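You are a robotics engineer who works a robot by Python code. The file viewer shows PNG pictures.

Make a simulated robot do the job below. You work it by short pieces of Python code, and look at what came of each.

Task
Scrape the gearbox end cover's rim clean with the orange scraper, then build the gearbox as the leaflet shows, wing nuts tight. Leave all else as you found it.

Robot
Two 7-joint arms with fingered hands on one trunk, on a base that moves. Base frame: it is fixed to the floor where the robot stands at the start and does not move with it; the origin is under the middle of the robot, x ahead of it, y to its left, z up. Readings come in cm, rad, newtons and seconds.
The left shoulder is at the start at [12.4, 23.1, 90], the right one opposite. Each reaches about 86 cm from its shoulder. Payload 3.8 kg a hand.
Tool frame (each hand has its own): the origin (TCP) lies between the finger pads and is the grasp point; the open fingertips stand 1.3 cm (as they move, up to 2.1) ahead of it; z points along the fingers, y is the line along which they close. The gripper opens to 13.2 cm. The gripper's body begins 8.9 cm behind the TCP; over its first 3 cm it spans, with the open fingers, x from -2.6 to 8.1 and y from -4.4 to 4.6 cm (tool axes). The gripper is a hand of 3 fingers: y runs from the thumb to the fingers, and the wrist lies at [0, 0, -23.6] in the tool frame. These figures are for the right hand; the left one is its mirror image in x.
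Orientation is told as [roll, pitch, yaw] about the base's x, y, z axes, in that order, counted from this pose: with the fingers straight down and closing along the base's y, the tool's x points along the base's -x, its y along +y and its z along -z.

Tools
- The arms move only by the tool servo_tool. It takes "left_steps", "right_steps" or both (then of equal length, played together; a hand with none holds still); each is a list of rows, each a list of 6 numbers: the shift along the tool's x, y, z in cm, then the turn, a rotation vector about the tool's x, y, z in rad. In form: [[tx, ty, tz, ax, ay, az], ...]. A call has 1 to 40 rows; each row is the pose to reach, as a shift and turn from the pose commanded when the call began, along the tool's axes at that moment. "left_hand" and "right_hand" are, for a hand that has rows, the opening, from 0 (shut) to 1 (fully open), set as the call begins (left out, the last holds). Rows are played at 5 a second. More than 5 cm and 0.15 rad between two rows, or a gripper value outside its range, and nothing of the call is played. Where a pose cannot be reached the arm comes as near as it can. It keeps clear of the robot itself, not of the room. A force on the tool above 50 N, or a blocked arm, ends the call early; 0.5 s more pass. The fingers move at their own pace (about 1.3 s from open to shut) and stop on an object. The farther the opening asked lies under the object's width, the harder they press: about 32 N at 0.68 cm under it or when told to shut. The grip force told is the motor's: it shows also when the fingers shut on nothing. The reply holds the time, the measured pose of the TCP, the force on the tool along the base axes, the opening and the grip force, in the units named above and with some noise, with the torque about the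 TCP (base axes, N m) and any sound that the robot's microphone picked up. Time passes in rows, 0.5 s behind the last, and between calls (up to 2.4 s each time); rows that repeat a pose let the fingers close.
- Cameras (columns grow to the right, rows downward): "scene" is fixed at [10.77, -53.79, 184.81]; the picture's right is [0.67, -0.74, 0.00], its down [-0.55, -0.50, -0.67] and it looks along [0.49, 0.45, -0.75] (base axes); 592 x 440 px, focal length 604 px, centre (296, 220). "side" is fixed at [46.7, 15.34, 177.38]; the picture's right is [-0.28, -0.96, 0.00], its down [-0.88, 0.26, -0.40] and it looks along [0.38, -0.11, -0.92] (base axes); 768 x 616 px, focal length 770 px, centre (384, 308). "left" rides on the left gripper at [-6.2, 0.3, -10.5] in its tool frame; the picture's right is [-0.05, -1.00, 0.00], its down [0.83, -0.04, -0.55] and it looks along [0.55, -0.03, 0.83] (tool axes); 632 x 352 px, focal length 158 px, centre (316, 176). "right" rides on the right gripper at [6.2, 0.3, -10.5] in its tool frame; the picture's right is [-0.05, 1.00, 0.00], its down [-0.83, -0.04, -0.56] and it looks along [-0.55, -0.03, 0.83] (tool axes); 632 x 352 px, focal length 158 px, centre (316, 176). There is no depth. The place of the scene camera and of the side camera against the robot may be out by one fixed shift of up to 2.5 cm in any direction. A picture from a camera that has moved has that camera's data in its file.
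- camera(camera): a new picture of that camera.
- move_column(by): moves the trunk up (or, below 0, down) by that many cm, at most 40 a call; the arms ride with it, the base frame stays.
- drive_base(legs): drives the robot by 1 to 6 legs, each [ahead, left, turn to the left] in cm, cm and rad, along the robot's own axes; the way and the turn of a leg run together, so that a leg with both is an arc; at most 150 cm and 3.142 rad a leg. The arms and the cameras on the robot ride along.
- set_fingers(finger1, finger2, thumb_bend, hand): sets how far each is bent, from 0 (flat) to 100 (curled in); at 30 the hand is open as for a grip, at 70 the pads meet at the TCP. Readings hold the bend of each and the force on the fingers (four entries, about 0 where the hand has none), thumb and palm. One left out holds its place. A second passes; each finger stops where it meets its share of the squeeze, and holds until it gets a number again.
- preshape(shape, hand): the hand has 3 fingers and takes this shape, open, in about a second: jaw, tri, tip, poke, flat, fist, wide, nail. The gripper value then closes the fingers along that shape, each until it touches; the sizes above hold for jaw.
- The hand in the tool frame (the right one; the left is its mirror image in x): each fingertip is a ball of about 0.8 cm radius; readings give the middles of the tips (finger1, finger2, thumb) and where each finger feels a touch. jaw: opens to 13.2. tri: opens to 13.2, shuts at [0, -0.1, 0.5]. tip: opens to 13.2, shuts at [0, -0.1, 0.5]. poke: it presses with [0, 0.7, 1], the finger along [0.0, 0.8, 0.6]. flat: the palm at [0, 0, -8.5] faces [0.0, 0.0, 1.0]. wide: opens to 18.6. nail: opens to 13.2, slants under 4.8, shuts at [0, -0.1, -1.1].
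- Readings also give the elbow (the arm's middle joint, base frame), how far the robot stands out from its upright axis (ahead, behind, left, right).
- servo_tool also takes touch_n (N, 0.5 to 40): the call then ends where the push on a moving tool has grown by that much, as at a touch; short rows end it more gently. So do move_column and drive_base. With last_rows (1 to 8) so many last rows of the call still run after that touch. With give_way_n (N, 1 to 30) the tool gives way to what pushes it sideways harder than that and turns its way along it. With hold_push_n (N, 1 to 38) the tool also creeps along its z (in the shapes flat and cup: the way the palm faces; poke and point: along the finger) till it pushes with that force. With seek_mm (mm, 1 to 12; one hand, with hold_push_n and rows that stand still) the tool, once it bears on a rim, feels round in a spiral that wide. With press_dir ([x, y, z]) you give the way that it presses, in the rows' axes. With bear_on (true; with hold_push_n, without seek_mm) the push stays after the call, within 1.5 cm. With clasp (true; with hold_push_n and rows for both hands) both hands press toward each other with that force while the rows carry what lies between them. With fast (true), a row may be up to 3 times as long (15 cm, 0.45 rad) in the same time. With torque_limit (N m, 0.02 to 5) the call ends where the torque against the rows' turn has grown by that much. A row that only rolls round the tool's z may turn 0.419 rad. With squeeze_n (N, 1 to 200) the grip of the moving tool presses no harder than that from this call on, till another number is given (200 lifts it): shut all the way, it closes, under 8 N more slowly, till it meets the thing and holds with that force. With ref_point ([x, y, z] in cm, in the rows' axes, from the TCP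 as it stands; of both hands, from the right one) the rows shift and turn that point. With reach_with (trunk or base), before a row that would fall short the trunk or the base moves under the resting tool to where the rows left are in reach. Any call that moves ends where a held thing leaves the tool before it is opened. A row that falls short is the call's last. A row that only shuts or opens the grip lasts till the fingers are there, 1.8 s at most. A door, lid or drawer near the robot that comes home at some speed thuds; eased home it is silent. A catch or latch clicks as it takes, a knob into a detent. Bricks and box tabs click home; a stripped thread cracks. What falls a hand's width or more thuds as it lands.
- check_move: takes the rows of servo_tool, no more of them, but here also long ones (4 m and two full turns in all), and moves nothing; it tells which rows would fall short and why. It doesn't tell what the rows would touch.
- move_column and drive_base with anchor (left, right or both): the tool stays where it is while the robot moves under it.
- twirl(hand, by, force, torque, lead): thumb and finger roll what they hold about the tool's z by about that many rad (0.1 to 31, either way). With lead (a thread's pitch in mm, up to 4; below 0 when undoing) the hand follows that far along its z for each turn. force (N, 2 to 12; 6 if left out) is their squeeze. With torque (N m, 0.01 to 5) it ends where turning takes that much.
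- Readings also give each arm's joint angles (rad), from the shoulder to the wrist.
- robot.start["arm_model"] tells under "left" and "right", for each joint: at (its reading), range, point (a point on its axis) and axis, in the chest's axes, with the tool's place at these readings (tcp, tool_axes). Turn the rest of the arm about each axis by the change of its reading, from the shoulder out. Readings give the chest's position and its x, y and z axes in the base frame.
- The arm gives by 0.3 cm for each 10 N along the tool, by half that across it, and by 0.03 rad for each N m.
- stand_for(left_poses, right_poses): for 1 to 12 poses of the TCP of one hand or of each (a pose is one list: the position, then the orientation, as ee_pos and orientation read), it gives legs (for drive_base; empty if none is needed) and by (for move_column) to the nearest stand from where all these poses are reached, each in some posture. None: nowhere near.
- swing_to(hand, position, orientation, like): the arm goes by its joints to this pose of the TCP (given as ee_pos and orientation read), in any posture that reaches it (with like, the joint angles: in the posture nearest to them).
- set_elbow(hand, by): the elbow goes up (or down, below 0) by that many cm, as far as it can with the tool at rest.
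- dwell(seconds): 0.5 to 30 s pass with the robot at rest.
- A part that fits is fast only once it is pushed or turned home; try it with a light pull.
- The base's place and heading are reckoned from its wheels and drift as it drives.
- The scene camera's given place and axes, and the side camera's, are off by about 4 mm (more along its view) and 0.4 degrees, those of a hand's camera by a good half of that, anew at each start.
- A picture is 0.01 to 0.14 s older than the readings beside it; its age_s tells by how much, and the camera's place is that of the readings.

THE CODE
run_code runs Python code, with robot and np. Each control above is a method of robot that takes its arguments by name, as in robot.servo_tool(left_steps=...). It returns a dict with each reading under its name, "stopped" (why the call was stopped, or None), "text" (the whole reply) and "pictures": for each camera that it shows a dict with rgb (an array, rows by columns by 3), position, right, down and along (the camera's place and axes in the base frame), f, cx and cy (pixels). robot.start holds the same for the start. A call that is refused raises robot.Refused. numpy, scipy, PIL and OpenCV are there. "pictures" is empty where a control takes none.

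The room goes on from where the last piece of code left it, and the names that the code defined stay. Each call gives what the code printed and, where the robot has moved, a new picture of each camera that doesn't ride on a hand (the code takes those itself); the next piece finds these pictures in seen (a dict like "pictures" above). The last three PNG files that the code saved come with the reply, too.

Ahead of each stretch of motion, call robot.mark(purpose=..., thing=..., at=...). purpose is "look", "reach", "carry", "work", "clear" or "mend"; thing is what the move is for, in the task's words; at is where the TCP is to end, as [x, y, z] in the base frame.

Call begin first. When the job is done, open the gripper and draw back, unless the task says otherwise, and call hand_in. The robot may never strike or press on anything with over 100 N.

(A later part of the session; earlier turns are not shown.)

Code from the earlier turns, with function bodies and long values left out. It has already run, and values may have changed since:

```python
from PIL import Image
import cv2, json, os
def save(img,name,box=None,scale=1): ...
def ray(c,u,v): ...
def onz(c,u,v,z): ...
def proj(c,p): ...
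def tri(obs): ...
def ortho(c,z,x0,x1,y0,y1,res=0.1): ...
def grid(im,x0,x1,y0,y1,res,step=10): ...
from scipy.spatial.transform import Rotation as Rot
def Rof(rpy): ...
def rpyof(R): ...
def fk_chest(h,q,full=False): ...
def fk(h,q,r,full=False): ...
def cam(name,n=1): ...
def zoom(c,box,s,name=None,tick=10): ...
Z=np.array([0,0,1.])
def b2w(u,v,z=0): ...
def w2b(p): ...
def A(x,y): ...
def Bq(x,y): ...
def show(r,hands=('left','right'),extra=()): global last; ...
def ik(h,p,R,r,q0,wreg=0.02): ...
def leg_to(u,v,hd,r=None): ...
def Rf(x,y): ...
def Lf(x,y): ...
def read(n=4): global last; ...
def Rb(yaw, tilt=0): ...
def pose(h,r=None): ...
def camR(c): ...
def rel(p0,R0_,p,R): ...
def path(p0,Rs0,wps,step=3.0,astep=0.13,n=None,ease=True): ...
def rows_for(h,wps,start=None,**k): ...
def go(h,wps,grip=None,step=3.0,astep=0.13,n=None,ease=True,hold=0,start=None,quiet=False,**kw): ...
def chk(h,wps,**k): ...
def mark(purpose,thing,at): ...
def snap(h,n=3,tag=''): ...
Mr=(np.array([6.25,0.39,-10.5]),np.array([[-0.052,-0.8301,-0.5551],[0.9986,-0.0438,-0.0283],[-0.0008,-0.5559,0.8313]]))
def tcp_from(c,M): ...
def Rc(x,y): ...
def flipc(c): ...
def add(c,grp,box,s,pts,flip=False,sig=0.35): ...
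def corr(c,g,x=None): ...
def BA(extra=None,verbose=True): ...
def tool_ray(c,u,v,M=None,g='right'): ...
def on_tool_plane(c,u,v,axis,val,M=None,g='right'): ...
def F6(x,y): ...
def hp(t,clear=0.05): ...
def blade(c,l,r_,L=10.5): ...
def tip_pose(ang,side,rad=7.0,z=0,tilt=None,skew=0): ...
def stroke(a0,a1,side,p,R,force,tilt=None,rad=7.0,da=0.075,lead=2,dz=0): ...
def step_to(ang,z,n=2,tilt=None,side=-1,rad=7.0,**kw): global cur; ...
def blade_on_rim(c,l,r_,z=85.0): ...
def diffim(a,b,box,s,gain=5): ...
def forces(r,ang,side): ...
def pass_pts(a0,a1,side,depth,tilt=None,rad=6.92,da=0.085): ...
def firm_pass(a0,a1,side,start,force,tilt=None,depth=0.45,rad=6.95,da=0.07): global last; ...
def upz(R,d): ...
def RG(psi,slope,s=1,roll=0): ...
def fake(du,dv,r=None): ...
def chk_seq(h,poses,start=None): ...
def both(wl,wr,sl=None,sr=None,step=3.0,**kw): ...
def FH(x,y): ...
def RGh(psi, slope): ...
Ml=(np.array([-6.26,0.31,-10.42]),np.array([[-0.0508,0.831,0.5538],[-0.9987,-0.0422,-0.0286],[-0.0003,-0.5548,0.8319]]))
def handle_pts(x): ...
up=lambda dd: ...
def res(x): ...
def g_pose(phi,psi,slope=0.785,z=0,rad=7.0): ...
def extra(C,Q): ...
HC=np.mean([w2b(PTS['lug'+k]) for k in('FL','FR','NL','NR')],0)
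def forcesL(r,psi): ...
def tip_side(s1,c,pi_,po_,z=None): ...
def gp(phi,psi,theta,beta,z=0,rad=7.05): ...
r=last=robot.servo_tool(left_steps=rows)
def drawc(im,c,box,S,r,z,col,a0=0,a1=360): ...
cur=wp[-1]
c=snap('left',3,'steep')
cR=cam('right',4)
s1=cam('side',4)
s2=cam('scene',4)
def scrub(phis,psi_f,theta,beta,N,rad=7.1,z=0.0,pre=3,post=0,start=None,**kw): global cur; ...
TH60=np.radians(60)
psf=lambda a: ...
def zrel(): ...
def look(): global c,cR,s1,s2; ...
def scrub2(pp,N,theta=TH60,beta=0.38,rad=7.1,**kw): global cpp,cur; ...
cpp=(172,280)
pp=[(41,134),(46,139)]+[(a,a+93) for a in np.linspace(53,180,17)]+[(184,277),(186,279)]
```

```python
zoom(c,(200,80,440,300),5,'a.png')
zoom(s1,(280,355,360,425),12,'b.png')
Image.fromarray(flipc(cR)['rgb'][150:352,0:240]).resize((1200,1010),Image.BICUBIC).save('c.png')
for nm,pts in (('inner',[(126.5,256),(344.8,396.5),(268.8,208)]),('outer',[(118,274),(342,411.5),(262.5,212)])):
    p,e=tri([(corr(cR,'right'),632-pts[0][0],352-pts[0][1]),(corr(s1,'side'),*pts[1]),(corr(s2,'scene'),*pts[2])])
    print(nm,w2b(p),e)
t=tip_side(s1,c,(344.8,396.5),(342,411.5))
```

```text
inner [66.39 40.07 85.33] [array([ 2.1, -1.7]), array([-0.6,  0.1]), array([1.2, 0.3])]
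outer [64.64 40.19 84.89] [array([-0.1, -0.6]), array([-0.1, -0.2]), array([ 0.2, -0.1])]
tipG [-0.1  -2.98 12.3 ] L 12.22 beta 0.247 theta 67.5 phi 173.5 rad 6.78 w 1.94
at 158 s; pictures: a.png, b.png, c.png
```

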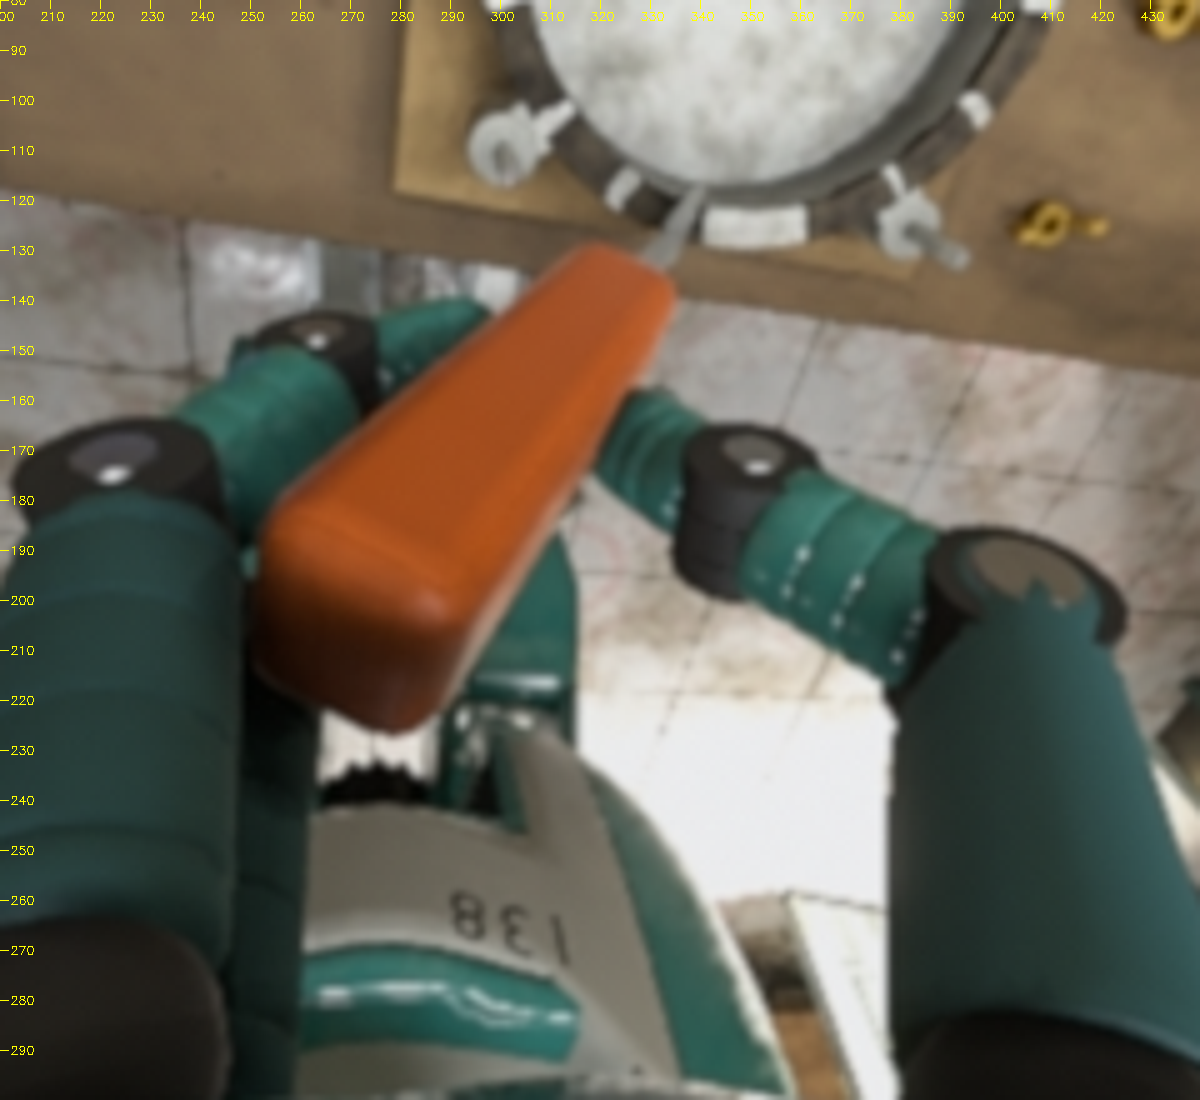

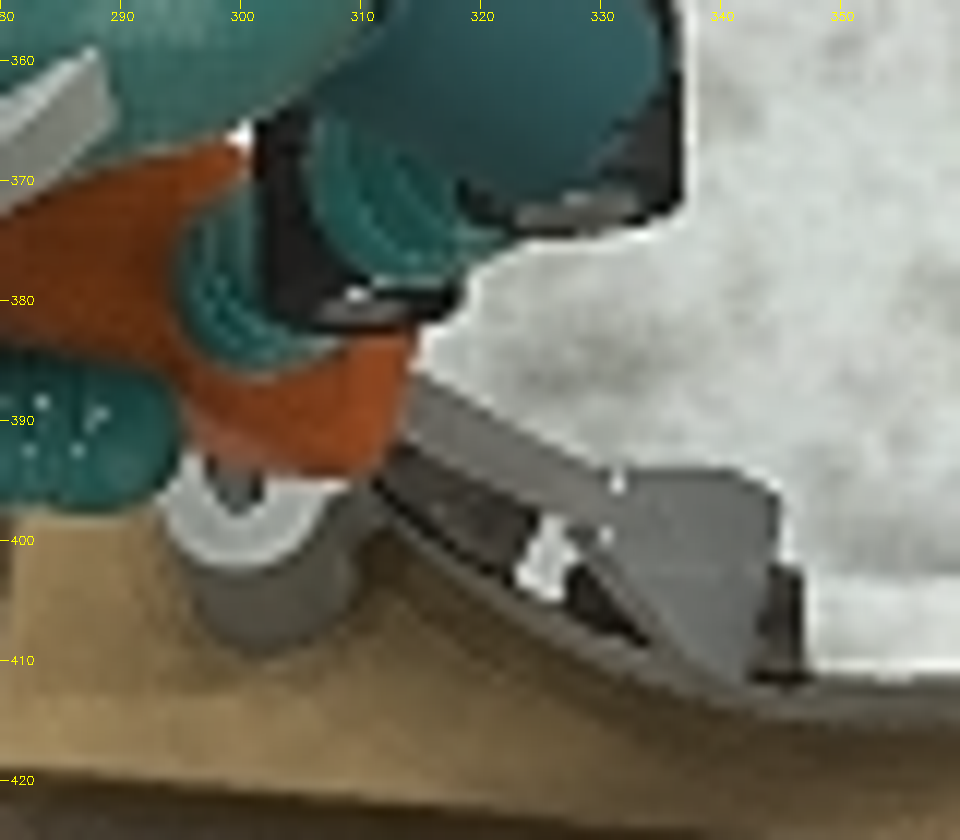

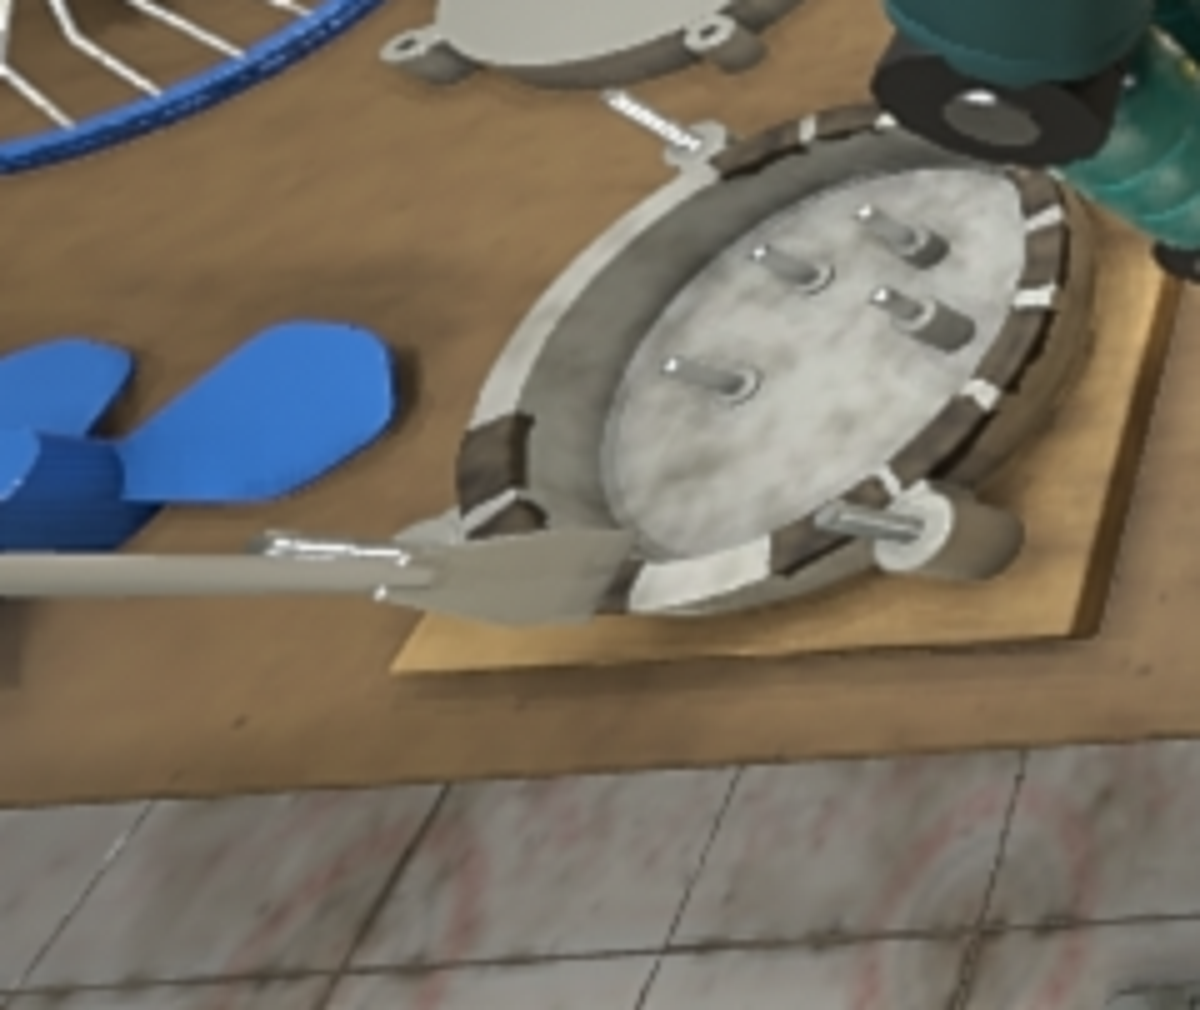

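```python
pL,RL=tcp_from(c,Ml)
C0=np.array([-0.667,0.636,0.3]);T0=np.array([-0.1,-2.98,12.2])
a_=(T0-C0)/np.linalg.norm(T0-C0);n_=np.array([-0.5,0.866,0]);n_-=a_*(n_@a_);n_/=np.linalg.norm(n_);e_=np.cross(n_,a_)
SL=np.array([e_,n_,a_]).T   # scraper axes in left tool frame
def drawscr(im,cm,box,S,tip,Rs,col=(0,255,255)):
    def P(q):
        w=proj(cm,tip+Rs@np.array(q,float));return (int((w[0]-box[0])*S),int((w[1]-box[1])*S))
    for z in (-8.7,-18.7):
        q=[(-1.2,-1,z),(1.2,-1,z),(1.2,1,z),(-1.2,1,z)]
        for i in range(4): cv2.line(im,P(q[i]),P(q[(i+1)%4]),col,1)
    for x,y in ((-1.2,-1),(1.2,-1),(1.2,1),(-1.2,1)): cv2.line(im,P((x,y,-8.7)),P((x,y,-18.7)),col,1)
    cv2.line(im,P((-1,0,0)),P((1,0,0)),col,1);cv2.line(im,P((0,0,0)),P((0,0,-8.7)),col,1)
def overlay(tip,Rs,views):
    out=[]
    for cm,box,S in views:
        im=zoom(cm,box,S);drawscr(im,cm,box,S,tip,Rs);out.append(im)
    return out
tip=pL+RL@T0;Rs=RL@SL
o=overlay(tip,Rs,[(corr(c,'left'),(200,80,440,300),4),(corr(s1,'side'),(250,340,370,430),8),(corr(s2,'scene'),(215,120,305,225),8)])
for im,n in zip(o,'abc'): Image.fromarray(im).save(n+'.png')
print([w2b(Rs[:,i]) for i in range(3)])
```

```text
[array([-0.92,  0.34, -0.19]), array([ 0.38,  0.84, -0.39]), array([ 0.03, -0.43, -0.9 ])]
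at 158 s; pictures: a.png, b.png, c.png
```

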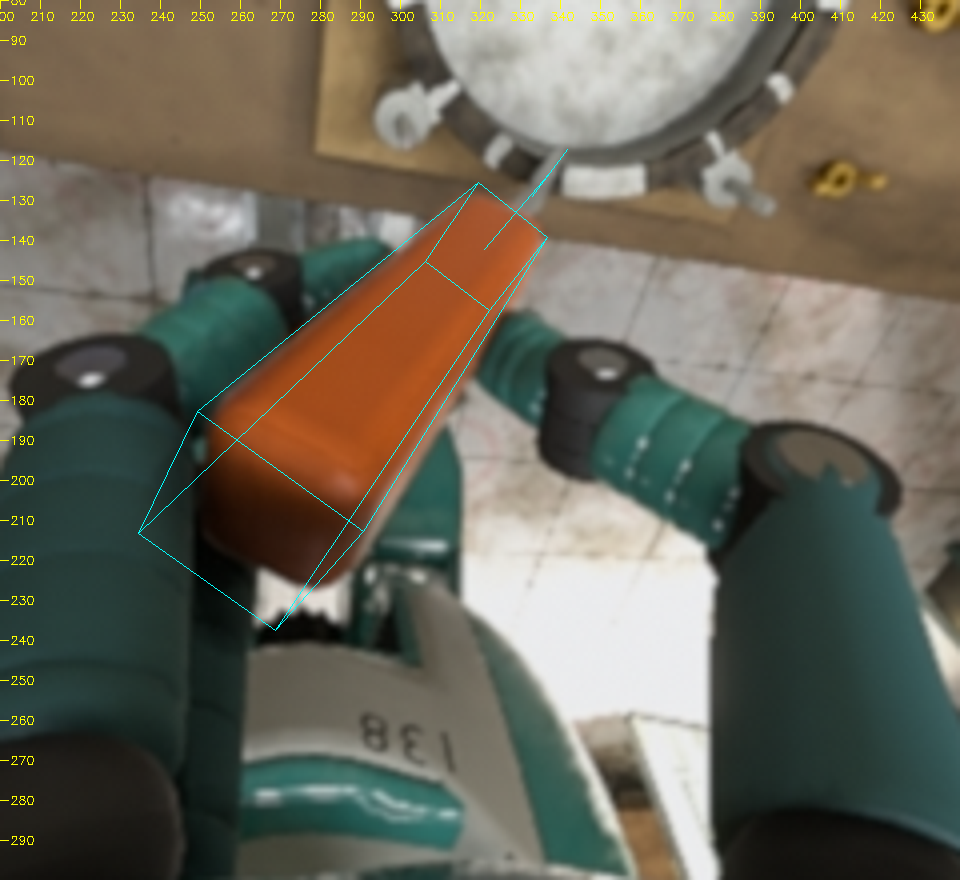

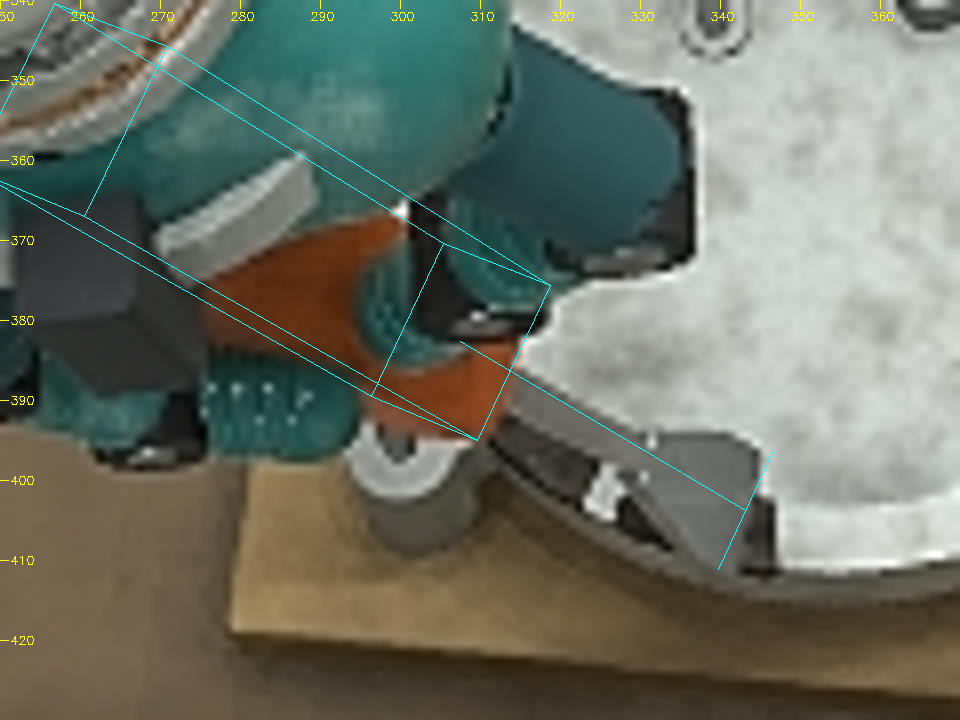

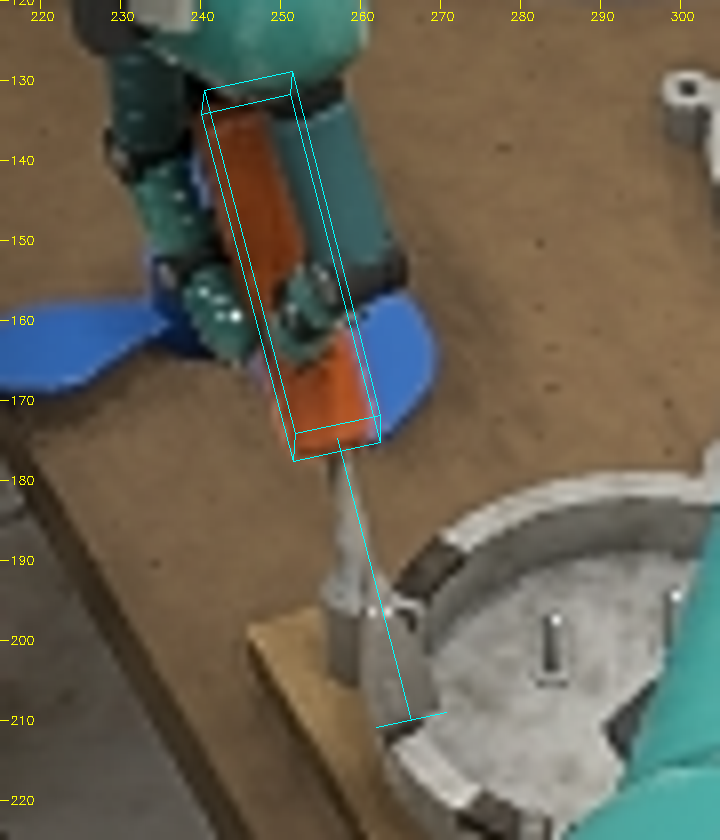

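```python
def Sax(psi,theta):
    R=RG(psi,theta,1);return R   # columns e,n,a
def left_for(tip,Rs,beta=0.38,L=12.7):
    R=Rs@Rot.from_euler('x',-beta).as_matrix()
    t=np.array([0.0,0.38-L*np.sin(beta),0.35+L*np.cos(beta)])
    return tip-R@t,R
def right_for(tip,Rs,back=1.7,lean=0.17,stand=0):
    e,n,a=Rs.T
    z=n*np.cos(lean)-a*np.sin(lean);y=-e;R=np.array([np.cross(y,z),y,z]).T
    return tip-a*(8.7+back)-z*(0.5+stand),R
ro=np.radians(26)
n_=np.array([-np.sin(ro),np.cos(ro),0]);C0=np.array([-0.6,0.55,0.3]);a_=(T0-C0)/np.linalg.norm(T0-C0);n_-=a_*(n_@a_);n_/=np.linalg.norm(n_);SL=np.array([np.cross(n_,a_),n_,a_]).T
Rs_=Sax(np.radians(-72),TH60);tip_=b2w(HC[0]+7.1*np.cos(np.radians(195)),HC[1]+7.1*np.sin(np.radians(195)),HC[2]+1.5)
RL1=Rs_@SL.T;pL1=tip_-RL1@T0
pL2,RL2=left_for(tip_,Rs_)
print(w2b(pL1),w2b(pL2),np.degrees(Rot.from_matrix(RL1.T@cur[1]).magnitude()),np.degrees(Rot.from_matrix(RL1.T@RL2).magnitude()))
print((RL2.T@Rs_).round(2), gp(np.radians(195),np.radians(-72),TH60,0.38,1.5,7.1)[0]-pL2)
pre=right_for(tip_,Rs_,stand=5.5);gr=right_for(tip_,Rs_)
print(w2b(pre[0]),w2b(gr[0]),w2b(gr[1][:,2]),w2b(gr[1][:,0]), np.degrees(Rot.from_matrix(pose('right')[1].T@gr[1]).magnitude()))
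q0=np.array(last['right_joint angles'])
for P_ in (pre,gr): print(ik('right',*P_,last,q0))
print(ik('left',pL1,RL1,last,np.array(last['left_joint angles'])))
k=both([(cur[0]+Z*1.0,cur[1]),(pL1,RL1)],[pre],sl=cur)
print(len(k['left_steps']));print(robot.check_move(**k)['text'])
```

```text
[63.45 42.69 97.74] [63.56 43.22 97.88] 35.28692698800372 26.900469249235822
[[ 1.    0.   -0.  ]
 [ 0.    0.93 -0.37]
 [-0.    0.37  0.93]] [0.1  0.09 0.09]
[65.55 37.08 97.56] [63.96 41.99 95.66] [-0.29  0.89 -0.35] [-0.11  0.33  0.94] 96.52987478327972
(array([ 1.46,  1.46, -1.3 ,  1.99,  2.86, -0.95, -0.11]), np.float64(2.5501840198921625e-05))
(array([ 1.55,  1.37, -1.44,  2.07,  2.86, -0.76, -0.12]), np.float64(1.826420487523904e-05))
(array([ 1.73,  0.65, -0.92,  2.08, -1.55,  1.63,  0.96]), np.float64(1.3163864342211025e-05))
15
every row is in reach
left fingertips at the last pose, as now bent (base frame): [[74.9, 19.2, 96.1], [73.2, 17.3, 97.1], [75.0, 16.3, 97.5]]
right fingertips at the last pose, as now bent (base frame): [[77.6, 11.8, 98.4], [77.6, 11.0, 96.2], [71.1, 11.6, 97.3]]
at 158 s; pictures: scene, side
```

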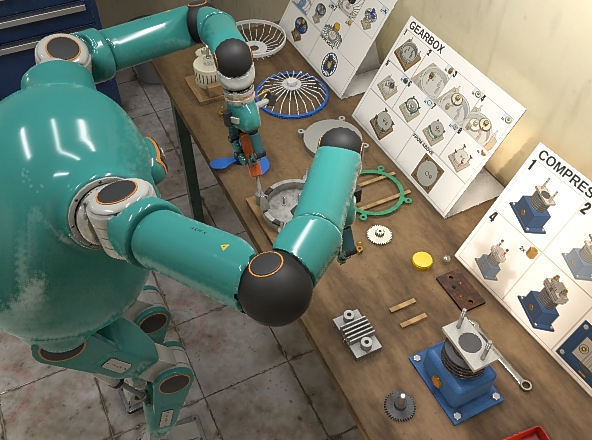

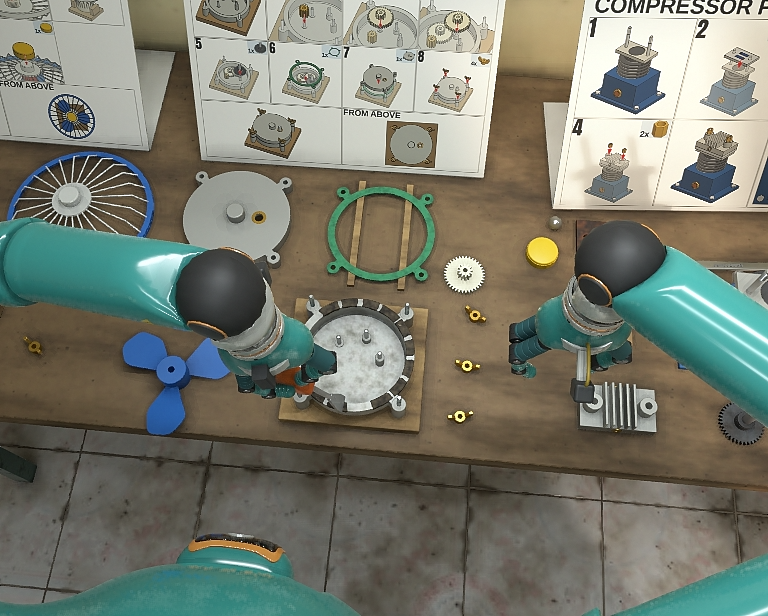

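```python
st=(cur[0]-Z*0.3,cur[1])
k=both([(cur[0]+Z*1.2,cur[1]),(pL1,RL1)],[pre],sl=st)
def rowposes(start,rows): return [(start[0]+start[1]@np.array(x[:3]),start[1]@Rot.from_rotvec(x[3:]).as_matrix()) for x in rows]
print([round(w2b(p+R@T0)[2],1) for p,R in rowposes(st,k['left_steps'])])
mark('mend','orange scraper',pre[0])
r=robot.servo_tool(**k,right_hand=0.36);show(r,extra=('fingertips','elbow'));curL=(pL1,RL1);curR=pre
c=snap('left',3,'regrip pre');cR=snap('right',3,'regrip pre');s1=cam('side',3);s2=cam('scene',3)
pL,RL=tcp_from(c,Ml);tip=pL+RL@T0;Rs=RL@SL
print(w2b(tip)-w2b(tip_))
o=overlay(tip,Rs,[(corr(c,'left'),(200,80,440,300),4),(flipc(corr(cR,'right')),(216,100,416,330),4),(corr(s2,'scene'),(215,120,325,235),8)])
for im,n in zip(o,'abc'): Image.fromarray(im).save(n+'.png')
```

```text
[np.float64(85.4), np.float64(86.3), np.float64(86.4), np.float64(86.4), np.float64(86.4), np.float64(86.5), np.float64(86.5), np.float64(86.5), np.float64(86.5), np.float64(86.5), np.float64(86.5), np.float64(86.5), np.float64(86.5), np.float64(86.5), np.float64(86.5)]
t 162.0 stopped: None
left pos [74.63 16.87 97.64] rpy [-0.185  0.187  0.368] F [0.1, 0.0, 0.0] T [-0.02, 0.0, 0.02] open 1.55 grip 22.9 q [ 1.73  0.65 -0.93  2.08 -1.55  1.62  0.96]
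right pos [74.69 11.1  97.52] rpy [ 0.011  1.219 -1.608] F [-0.8, 0.2, -0.1] T [0.02, -0.03, 0.04] open 4.77 grip 0.0 q [ 1.44  1.45 -1.29  1.99  2.85 -0.95 -0.11]
  | left_fingertips: [[-1.17, 2.05, 0.69], [1.17, 0.87, 0.2], [-0.07, -0.88, -0.03]]
  | left_elbow: [90.13, 47.48, 110.66]
  | right_fingertips: [[1.2, 3.19, 0.51], [-1.11, 3.22, 0.54], [-0.01, -3.35, 0.37]]
  | right_elbow: [47.4, -22.5, 114.12]
  | left joints allow a turn about the tool's z of: [3.84, -1.92]
  | right joints allow a turn about the tool's z of: [2.967, -3.665]
[ 0.06 -0.11 -0.19]
at 162 s; pictures: scene, side, a.png, b.png, c.png
```

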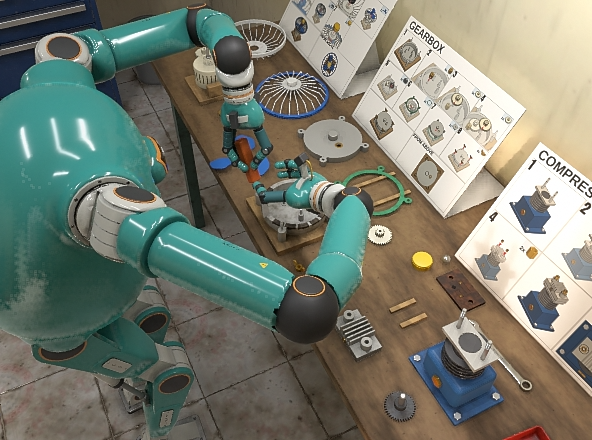

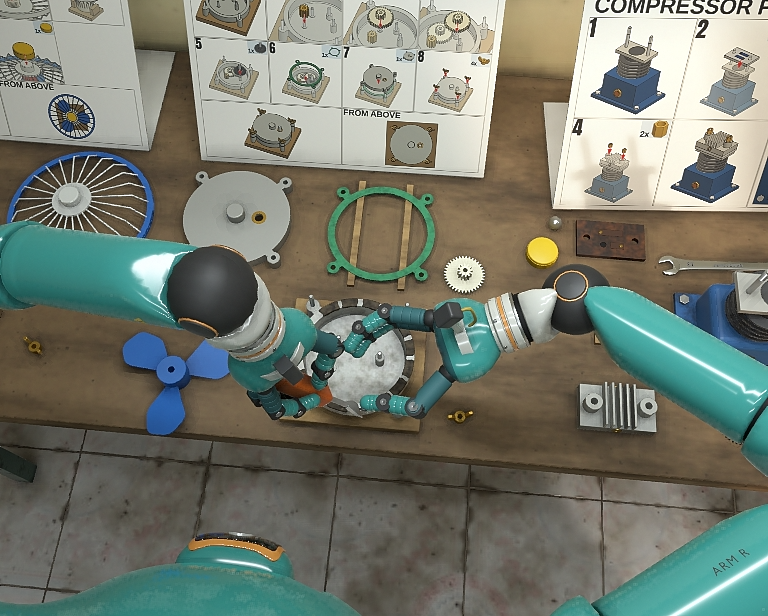

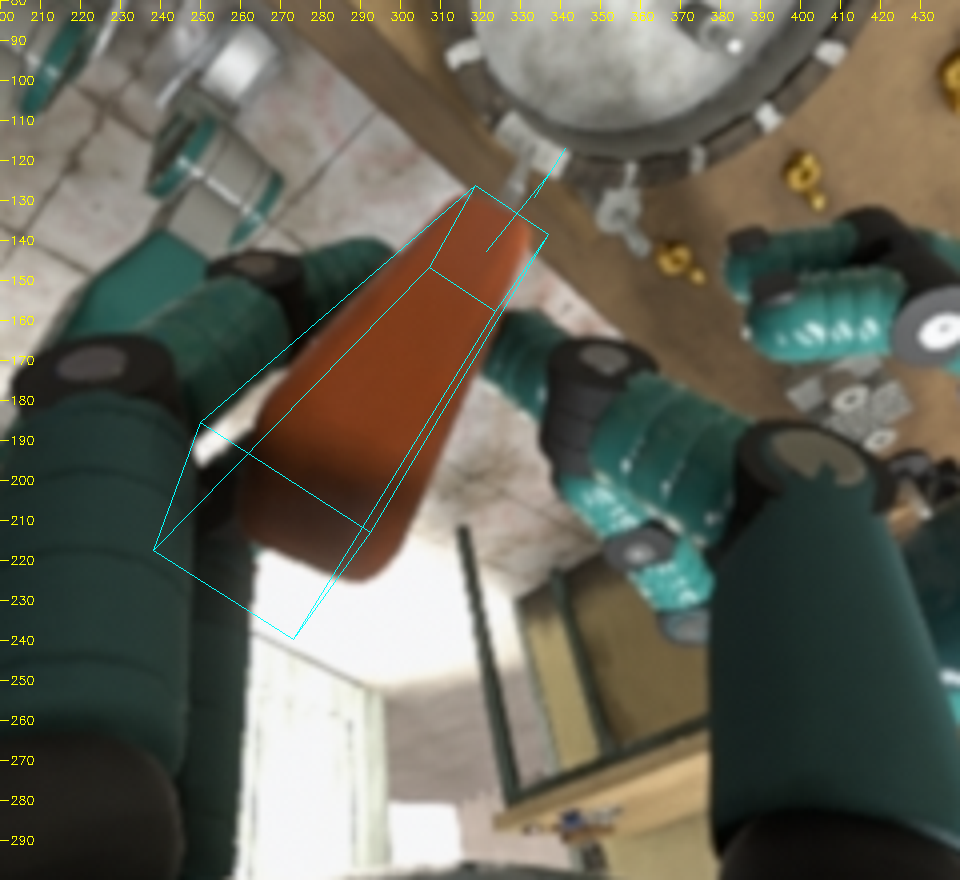

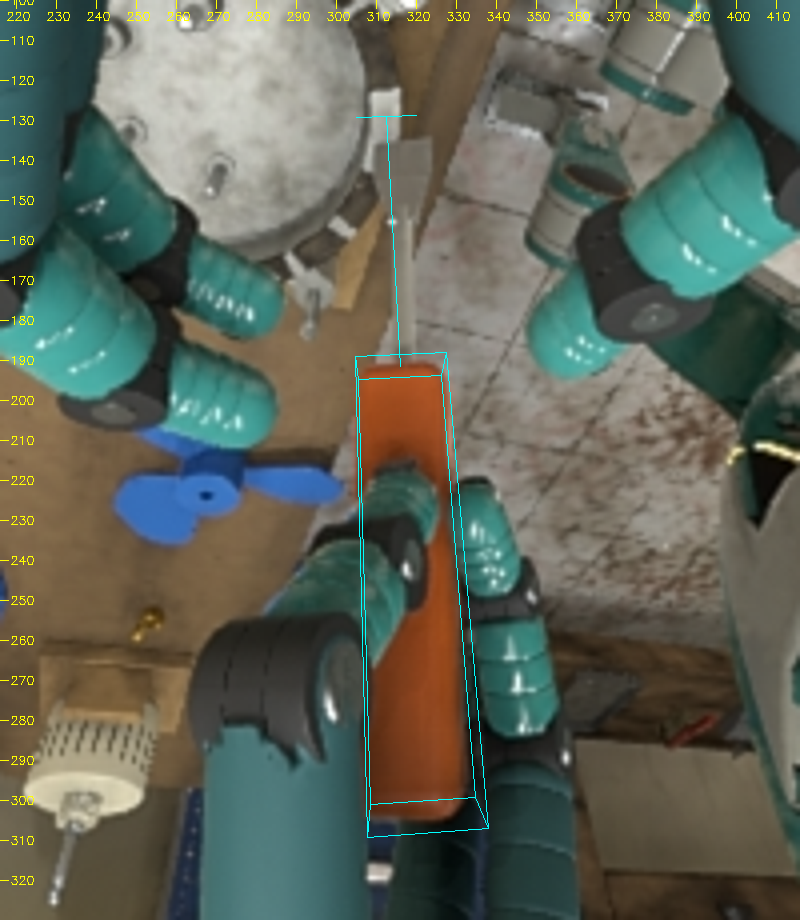

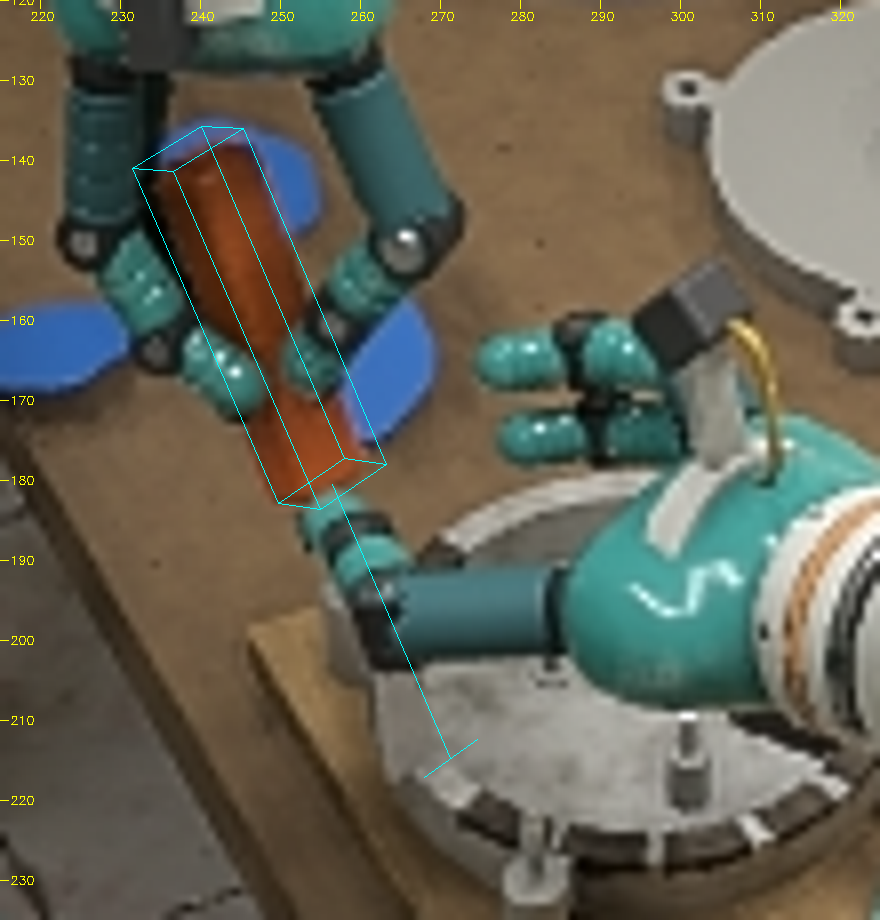

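```python
zoom(s1,(290,360,380,425),12,'a.png');zoom(c,(300,100,360,150),14,'b.png');zoom(flipc(cR),(285,115,350,215),9,'c.png')
```

```text
at 162 s; pictures: a.png, b.png, c.png
```

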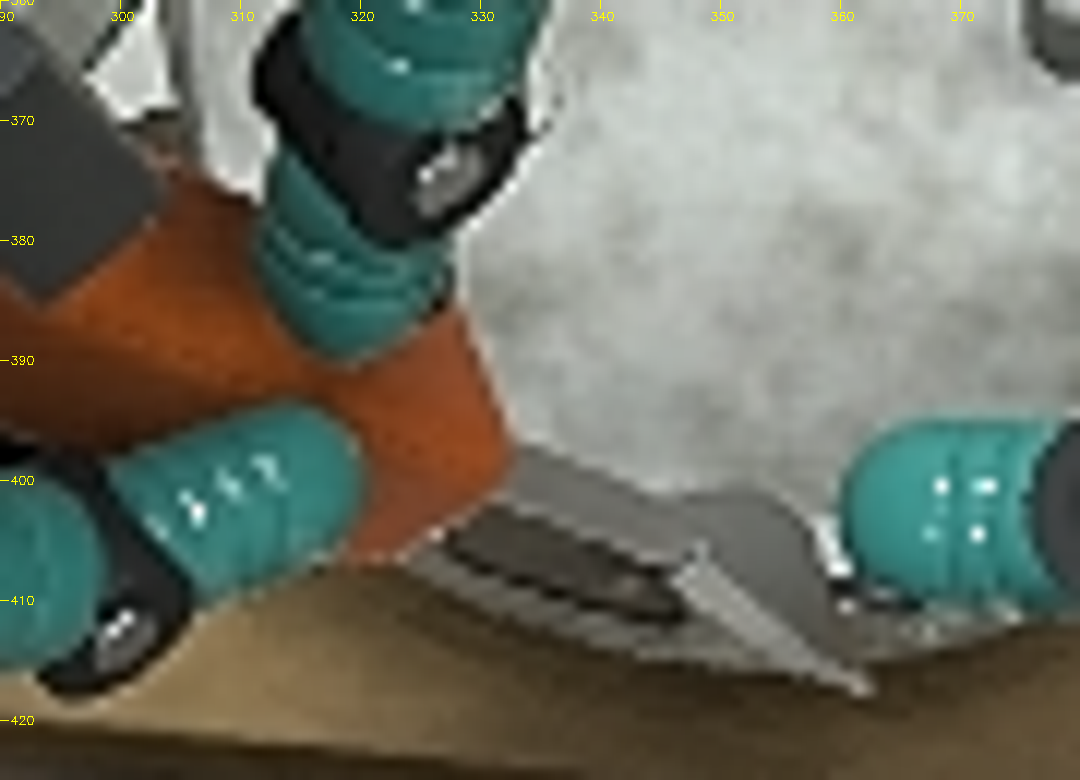

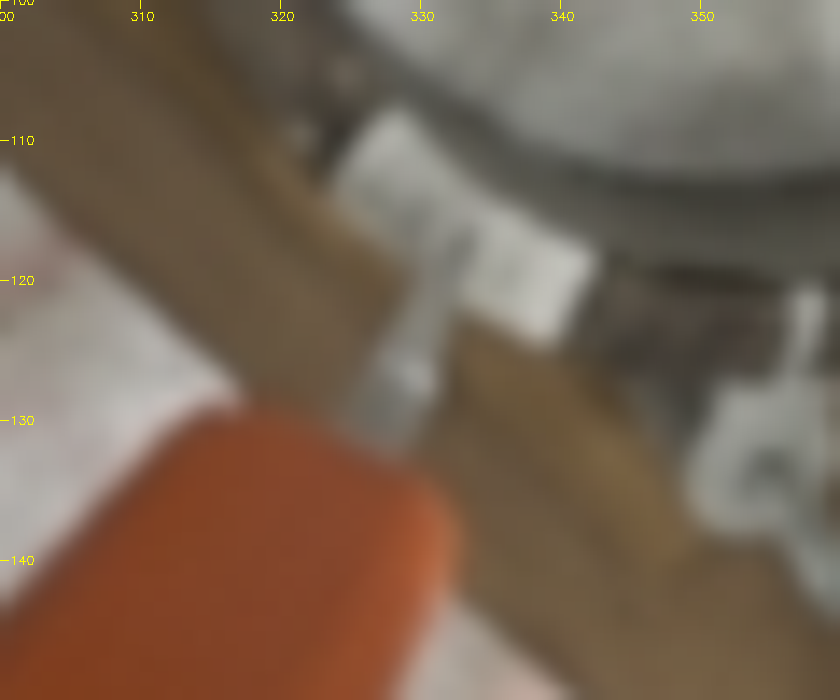

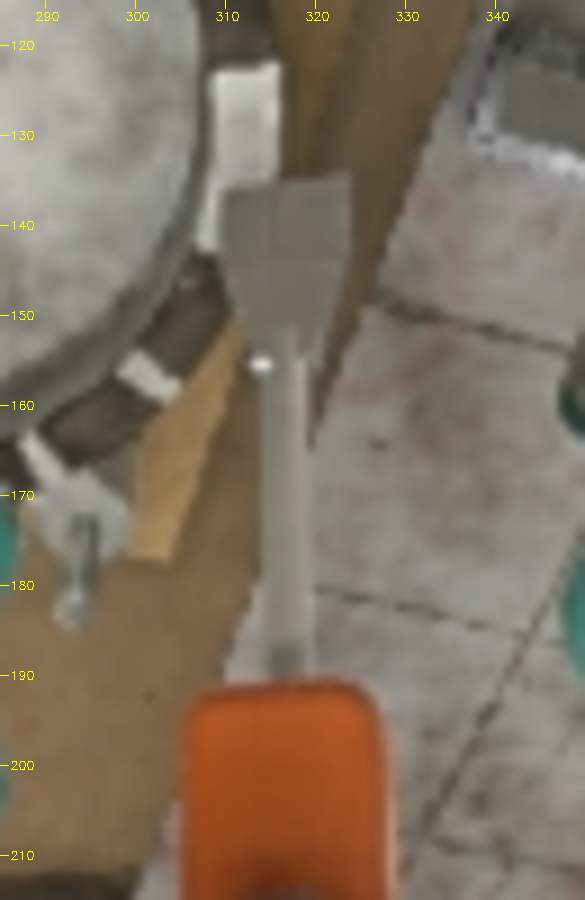

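```python
fR=flipc(corr(cR,'right'));cs=corr(s1,'side')
po,e1=tri([(fR,323.7,134.3),(cs,362.5,417.3)]);pi_,e2=tri([(fR,309.7,136),(cs,357.5,404.5)])
print(w2b(po),w2b(pi_),e1,e2,np.linalg.norm(po-pi_))
tip=(po+pi_)/2;print('tip in L',RL.T@(tip-pL))
Cw=pL+RL@np.array([-0.55,0.5,0.3]);a=(tip-Cw);print(np.linalg.norm(a));a/=np.linalg.norm(a)
e=po-pi_;e-=a*(e@a);e/=np.linalg.norm(e);Rs=np.array([e,np.cross(a,e),a]).T
print((RL.T@Rs).round(2),'theta',np.degrees(np.arcsin(-a[2])))
o=overlay(tip,Rs,[(corr(c,'left'),(200,80,440,300),4),(fR,(216,100,416,330),4),(corr(s2,'scene'),(215,120,325,235),8)])
for im,n in zip(o,'abc'): Image.fromarray(im).save(n+'.png')
```

```text
[63.77 37.62 86.17] [65.46 38.43 85.87] [array([ 0.4, -0.4]), array([-0.5, -0.4])] [array([ 0.8, -0.7]), array([-0.9, -0.8])] 1.8967549461612603
tip in L [ 0.05 -1.88 12.29]
12.243025864628931
[[ 0.96 -0.27  0.05]
 [ 0.28  0.94 -0.19]
 [ 0.01  0.2   0.98]] theta 64.3369369999053
at 162 s; pictures: a.png, b.png, c.png
```

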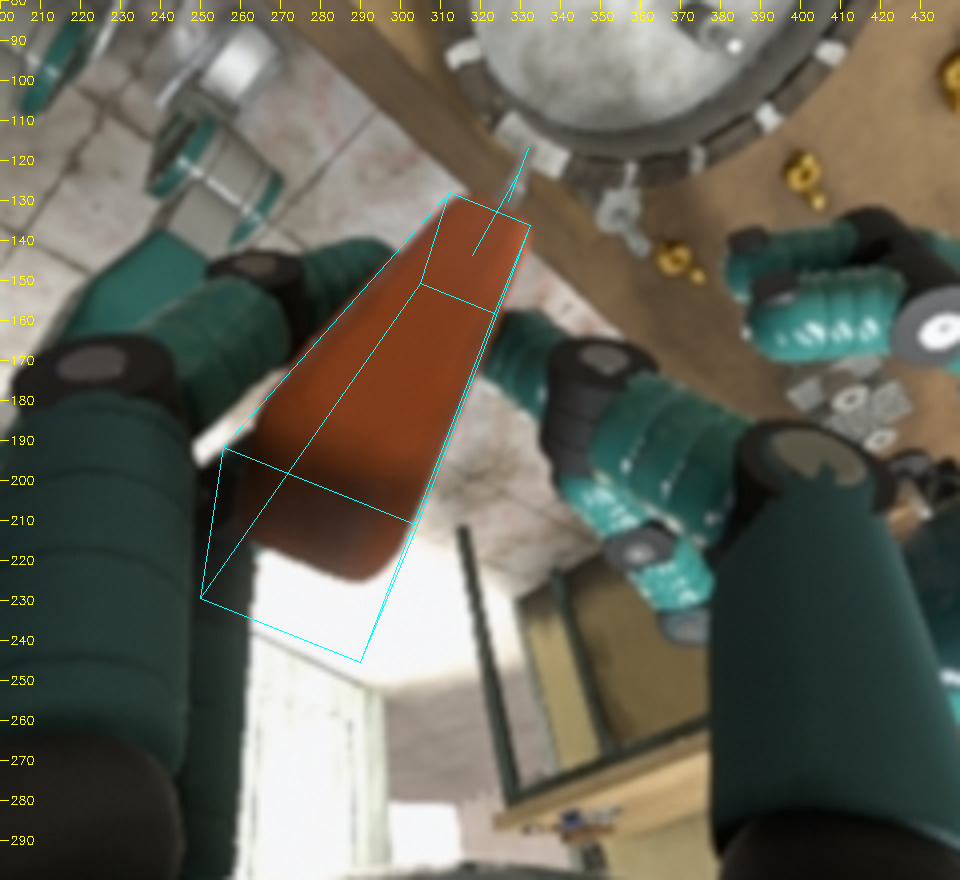

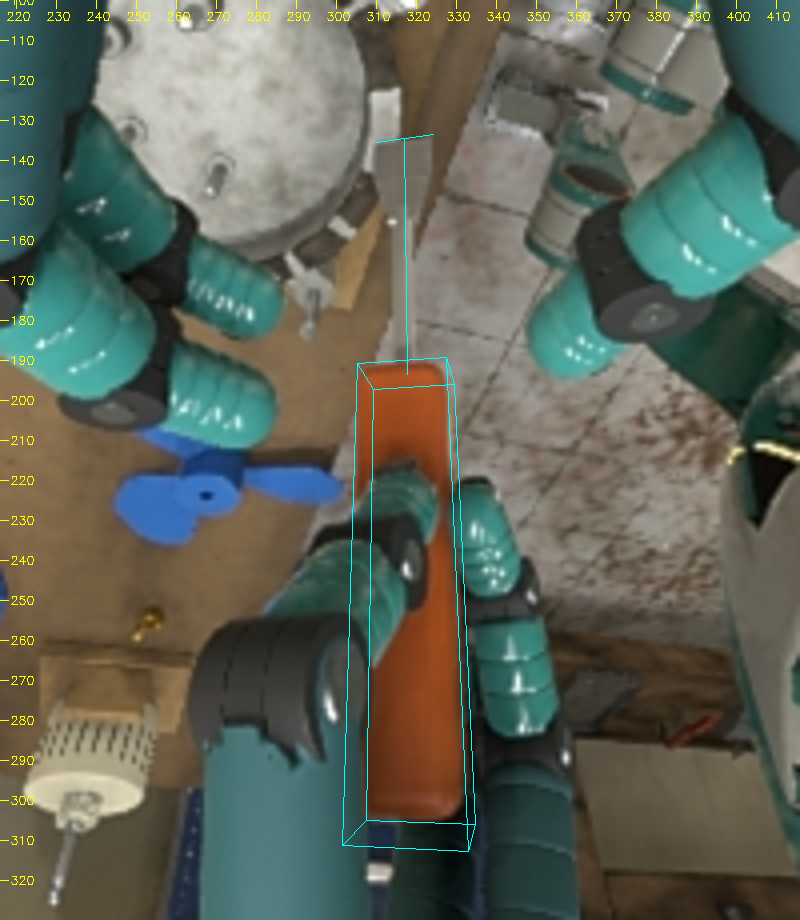

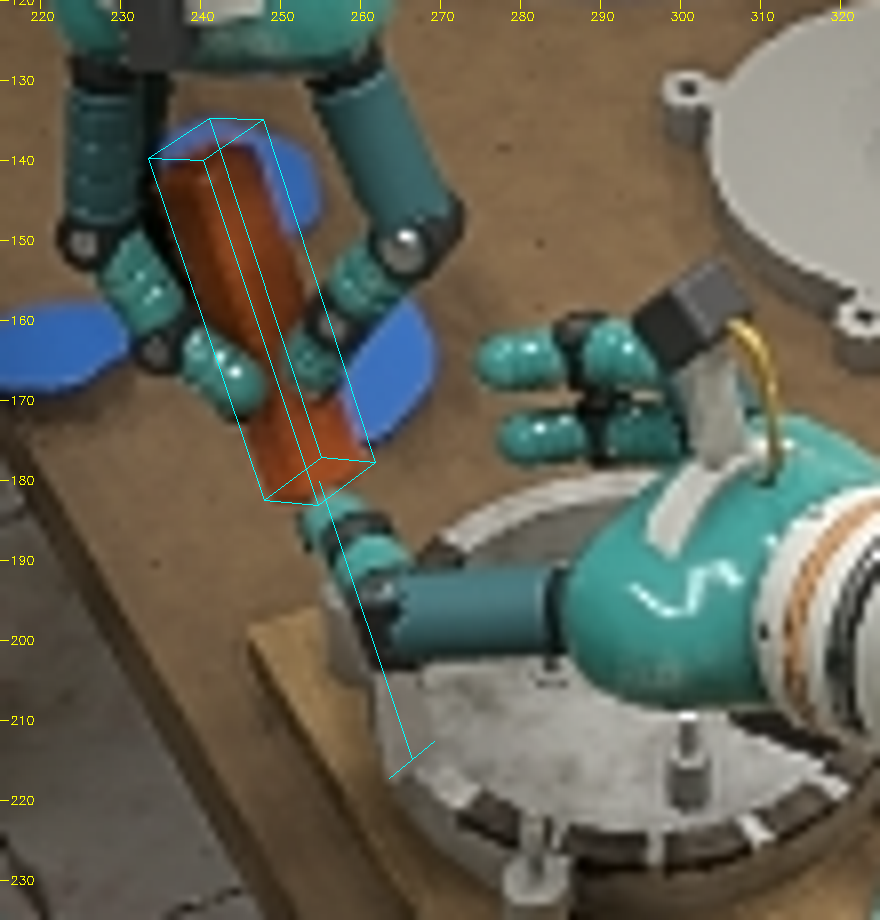

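```python
Rs=Rs@Rot.from_euler('z',np.radians(3)).as_matrix()
gr=right_for(tip,Rs,back=1.7,lean=0.17)
pR,RR=tcp_from(cR,Mr)
rows=rows_for('right',[gr],start=(pR,RR),step=1.6)
print(np.round(rows[-1],2));print(robot.check_move(right_steps=rows)['text'])
mark('mend','orange scraper',gr[0])
r=robot.servo_tool(right_steps=rows,touch_n=6);show(r,extra=('fingertips',))
cR=snap('right',3,'regrip at');c=snap('left',3,'regrip at')
zoom(flipc(cR),(216,100,416,330),4,'a.png');zoom(cam('side',3),(270,330,420,430),7,'b.png');zoom(cam('scene',3),(215,120,325,235),8,'c.png')
```

```text
[-0.09  0.06  5.23  0.12  0.08  0.07]
every row is in reach
right fingertips at the last pose, as now bent (base frame): [[77.9, 16.9, 96.3], [77.7, 16.3, 94.0], [71.4, 16.2, 95.8]]
t 164.6 stopped: None
left pos [74.63 16.87 97.66] rpy [-0.186  0.186  0.369] F [-0.1, 0.6, 0.8] T [-0.01, 0.02, -0.02] open 1.41 grip 22.6 q [ 1.74  0.65 -0.92  2.08 -1.55  1.63  0.96]
right pos [74.78 15.92 95.56] rpy [-0.357  1.289 -1.869] F [0.8, -0.1, 0.6] T [0.0, -0.01, -0.02] open 4.77 grip 0.1 q [ 1.29  1.24 -1.12  1.93  2.74 -1.    0.05]
  | left_fingertips: [[-1.17, 2.05, 0.69], [1.18, 0.91, 0.44], [-0.07, -0.88, -0.03]]
  | right_fingertips: [[1.2, 3.19, 0.51], [-1.11, 3.22, 0.54], [-0.01, -3.35, 0.37]]
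  | right joints allow a turn about the tool's z of: [2.967, -3.665]
at 165 s; pictures: scene, side, a.png, b.png, c.png
```

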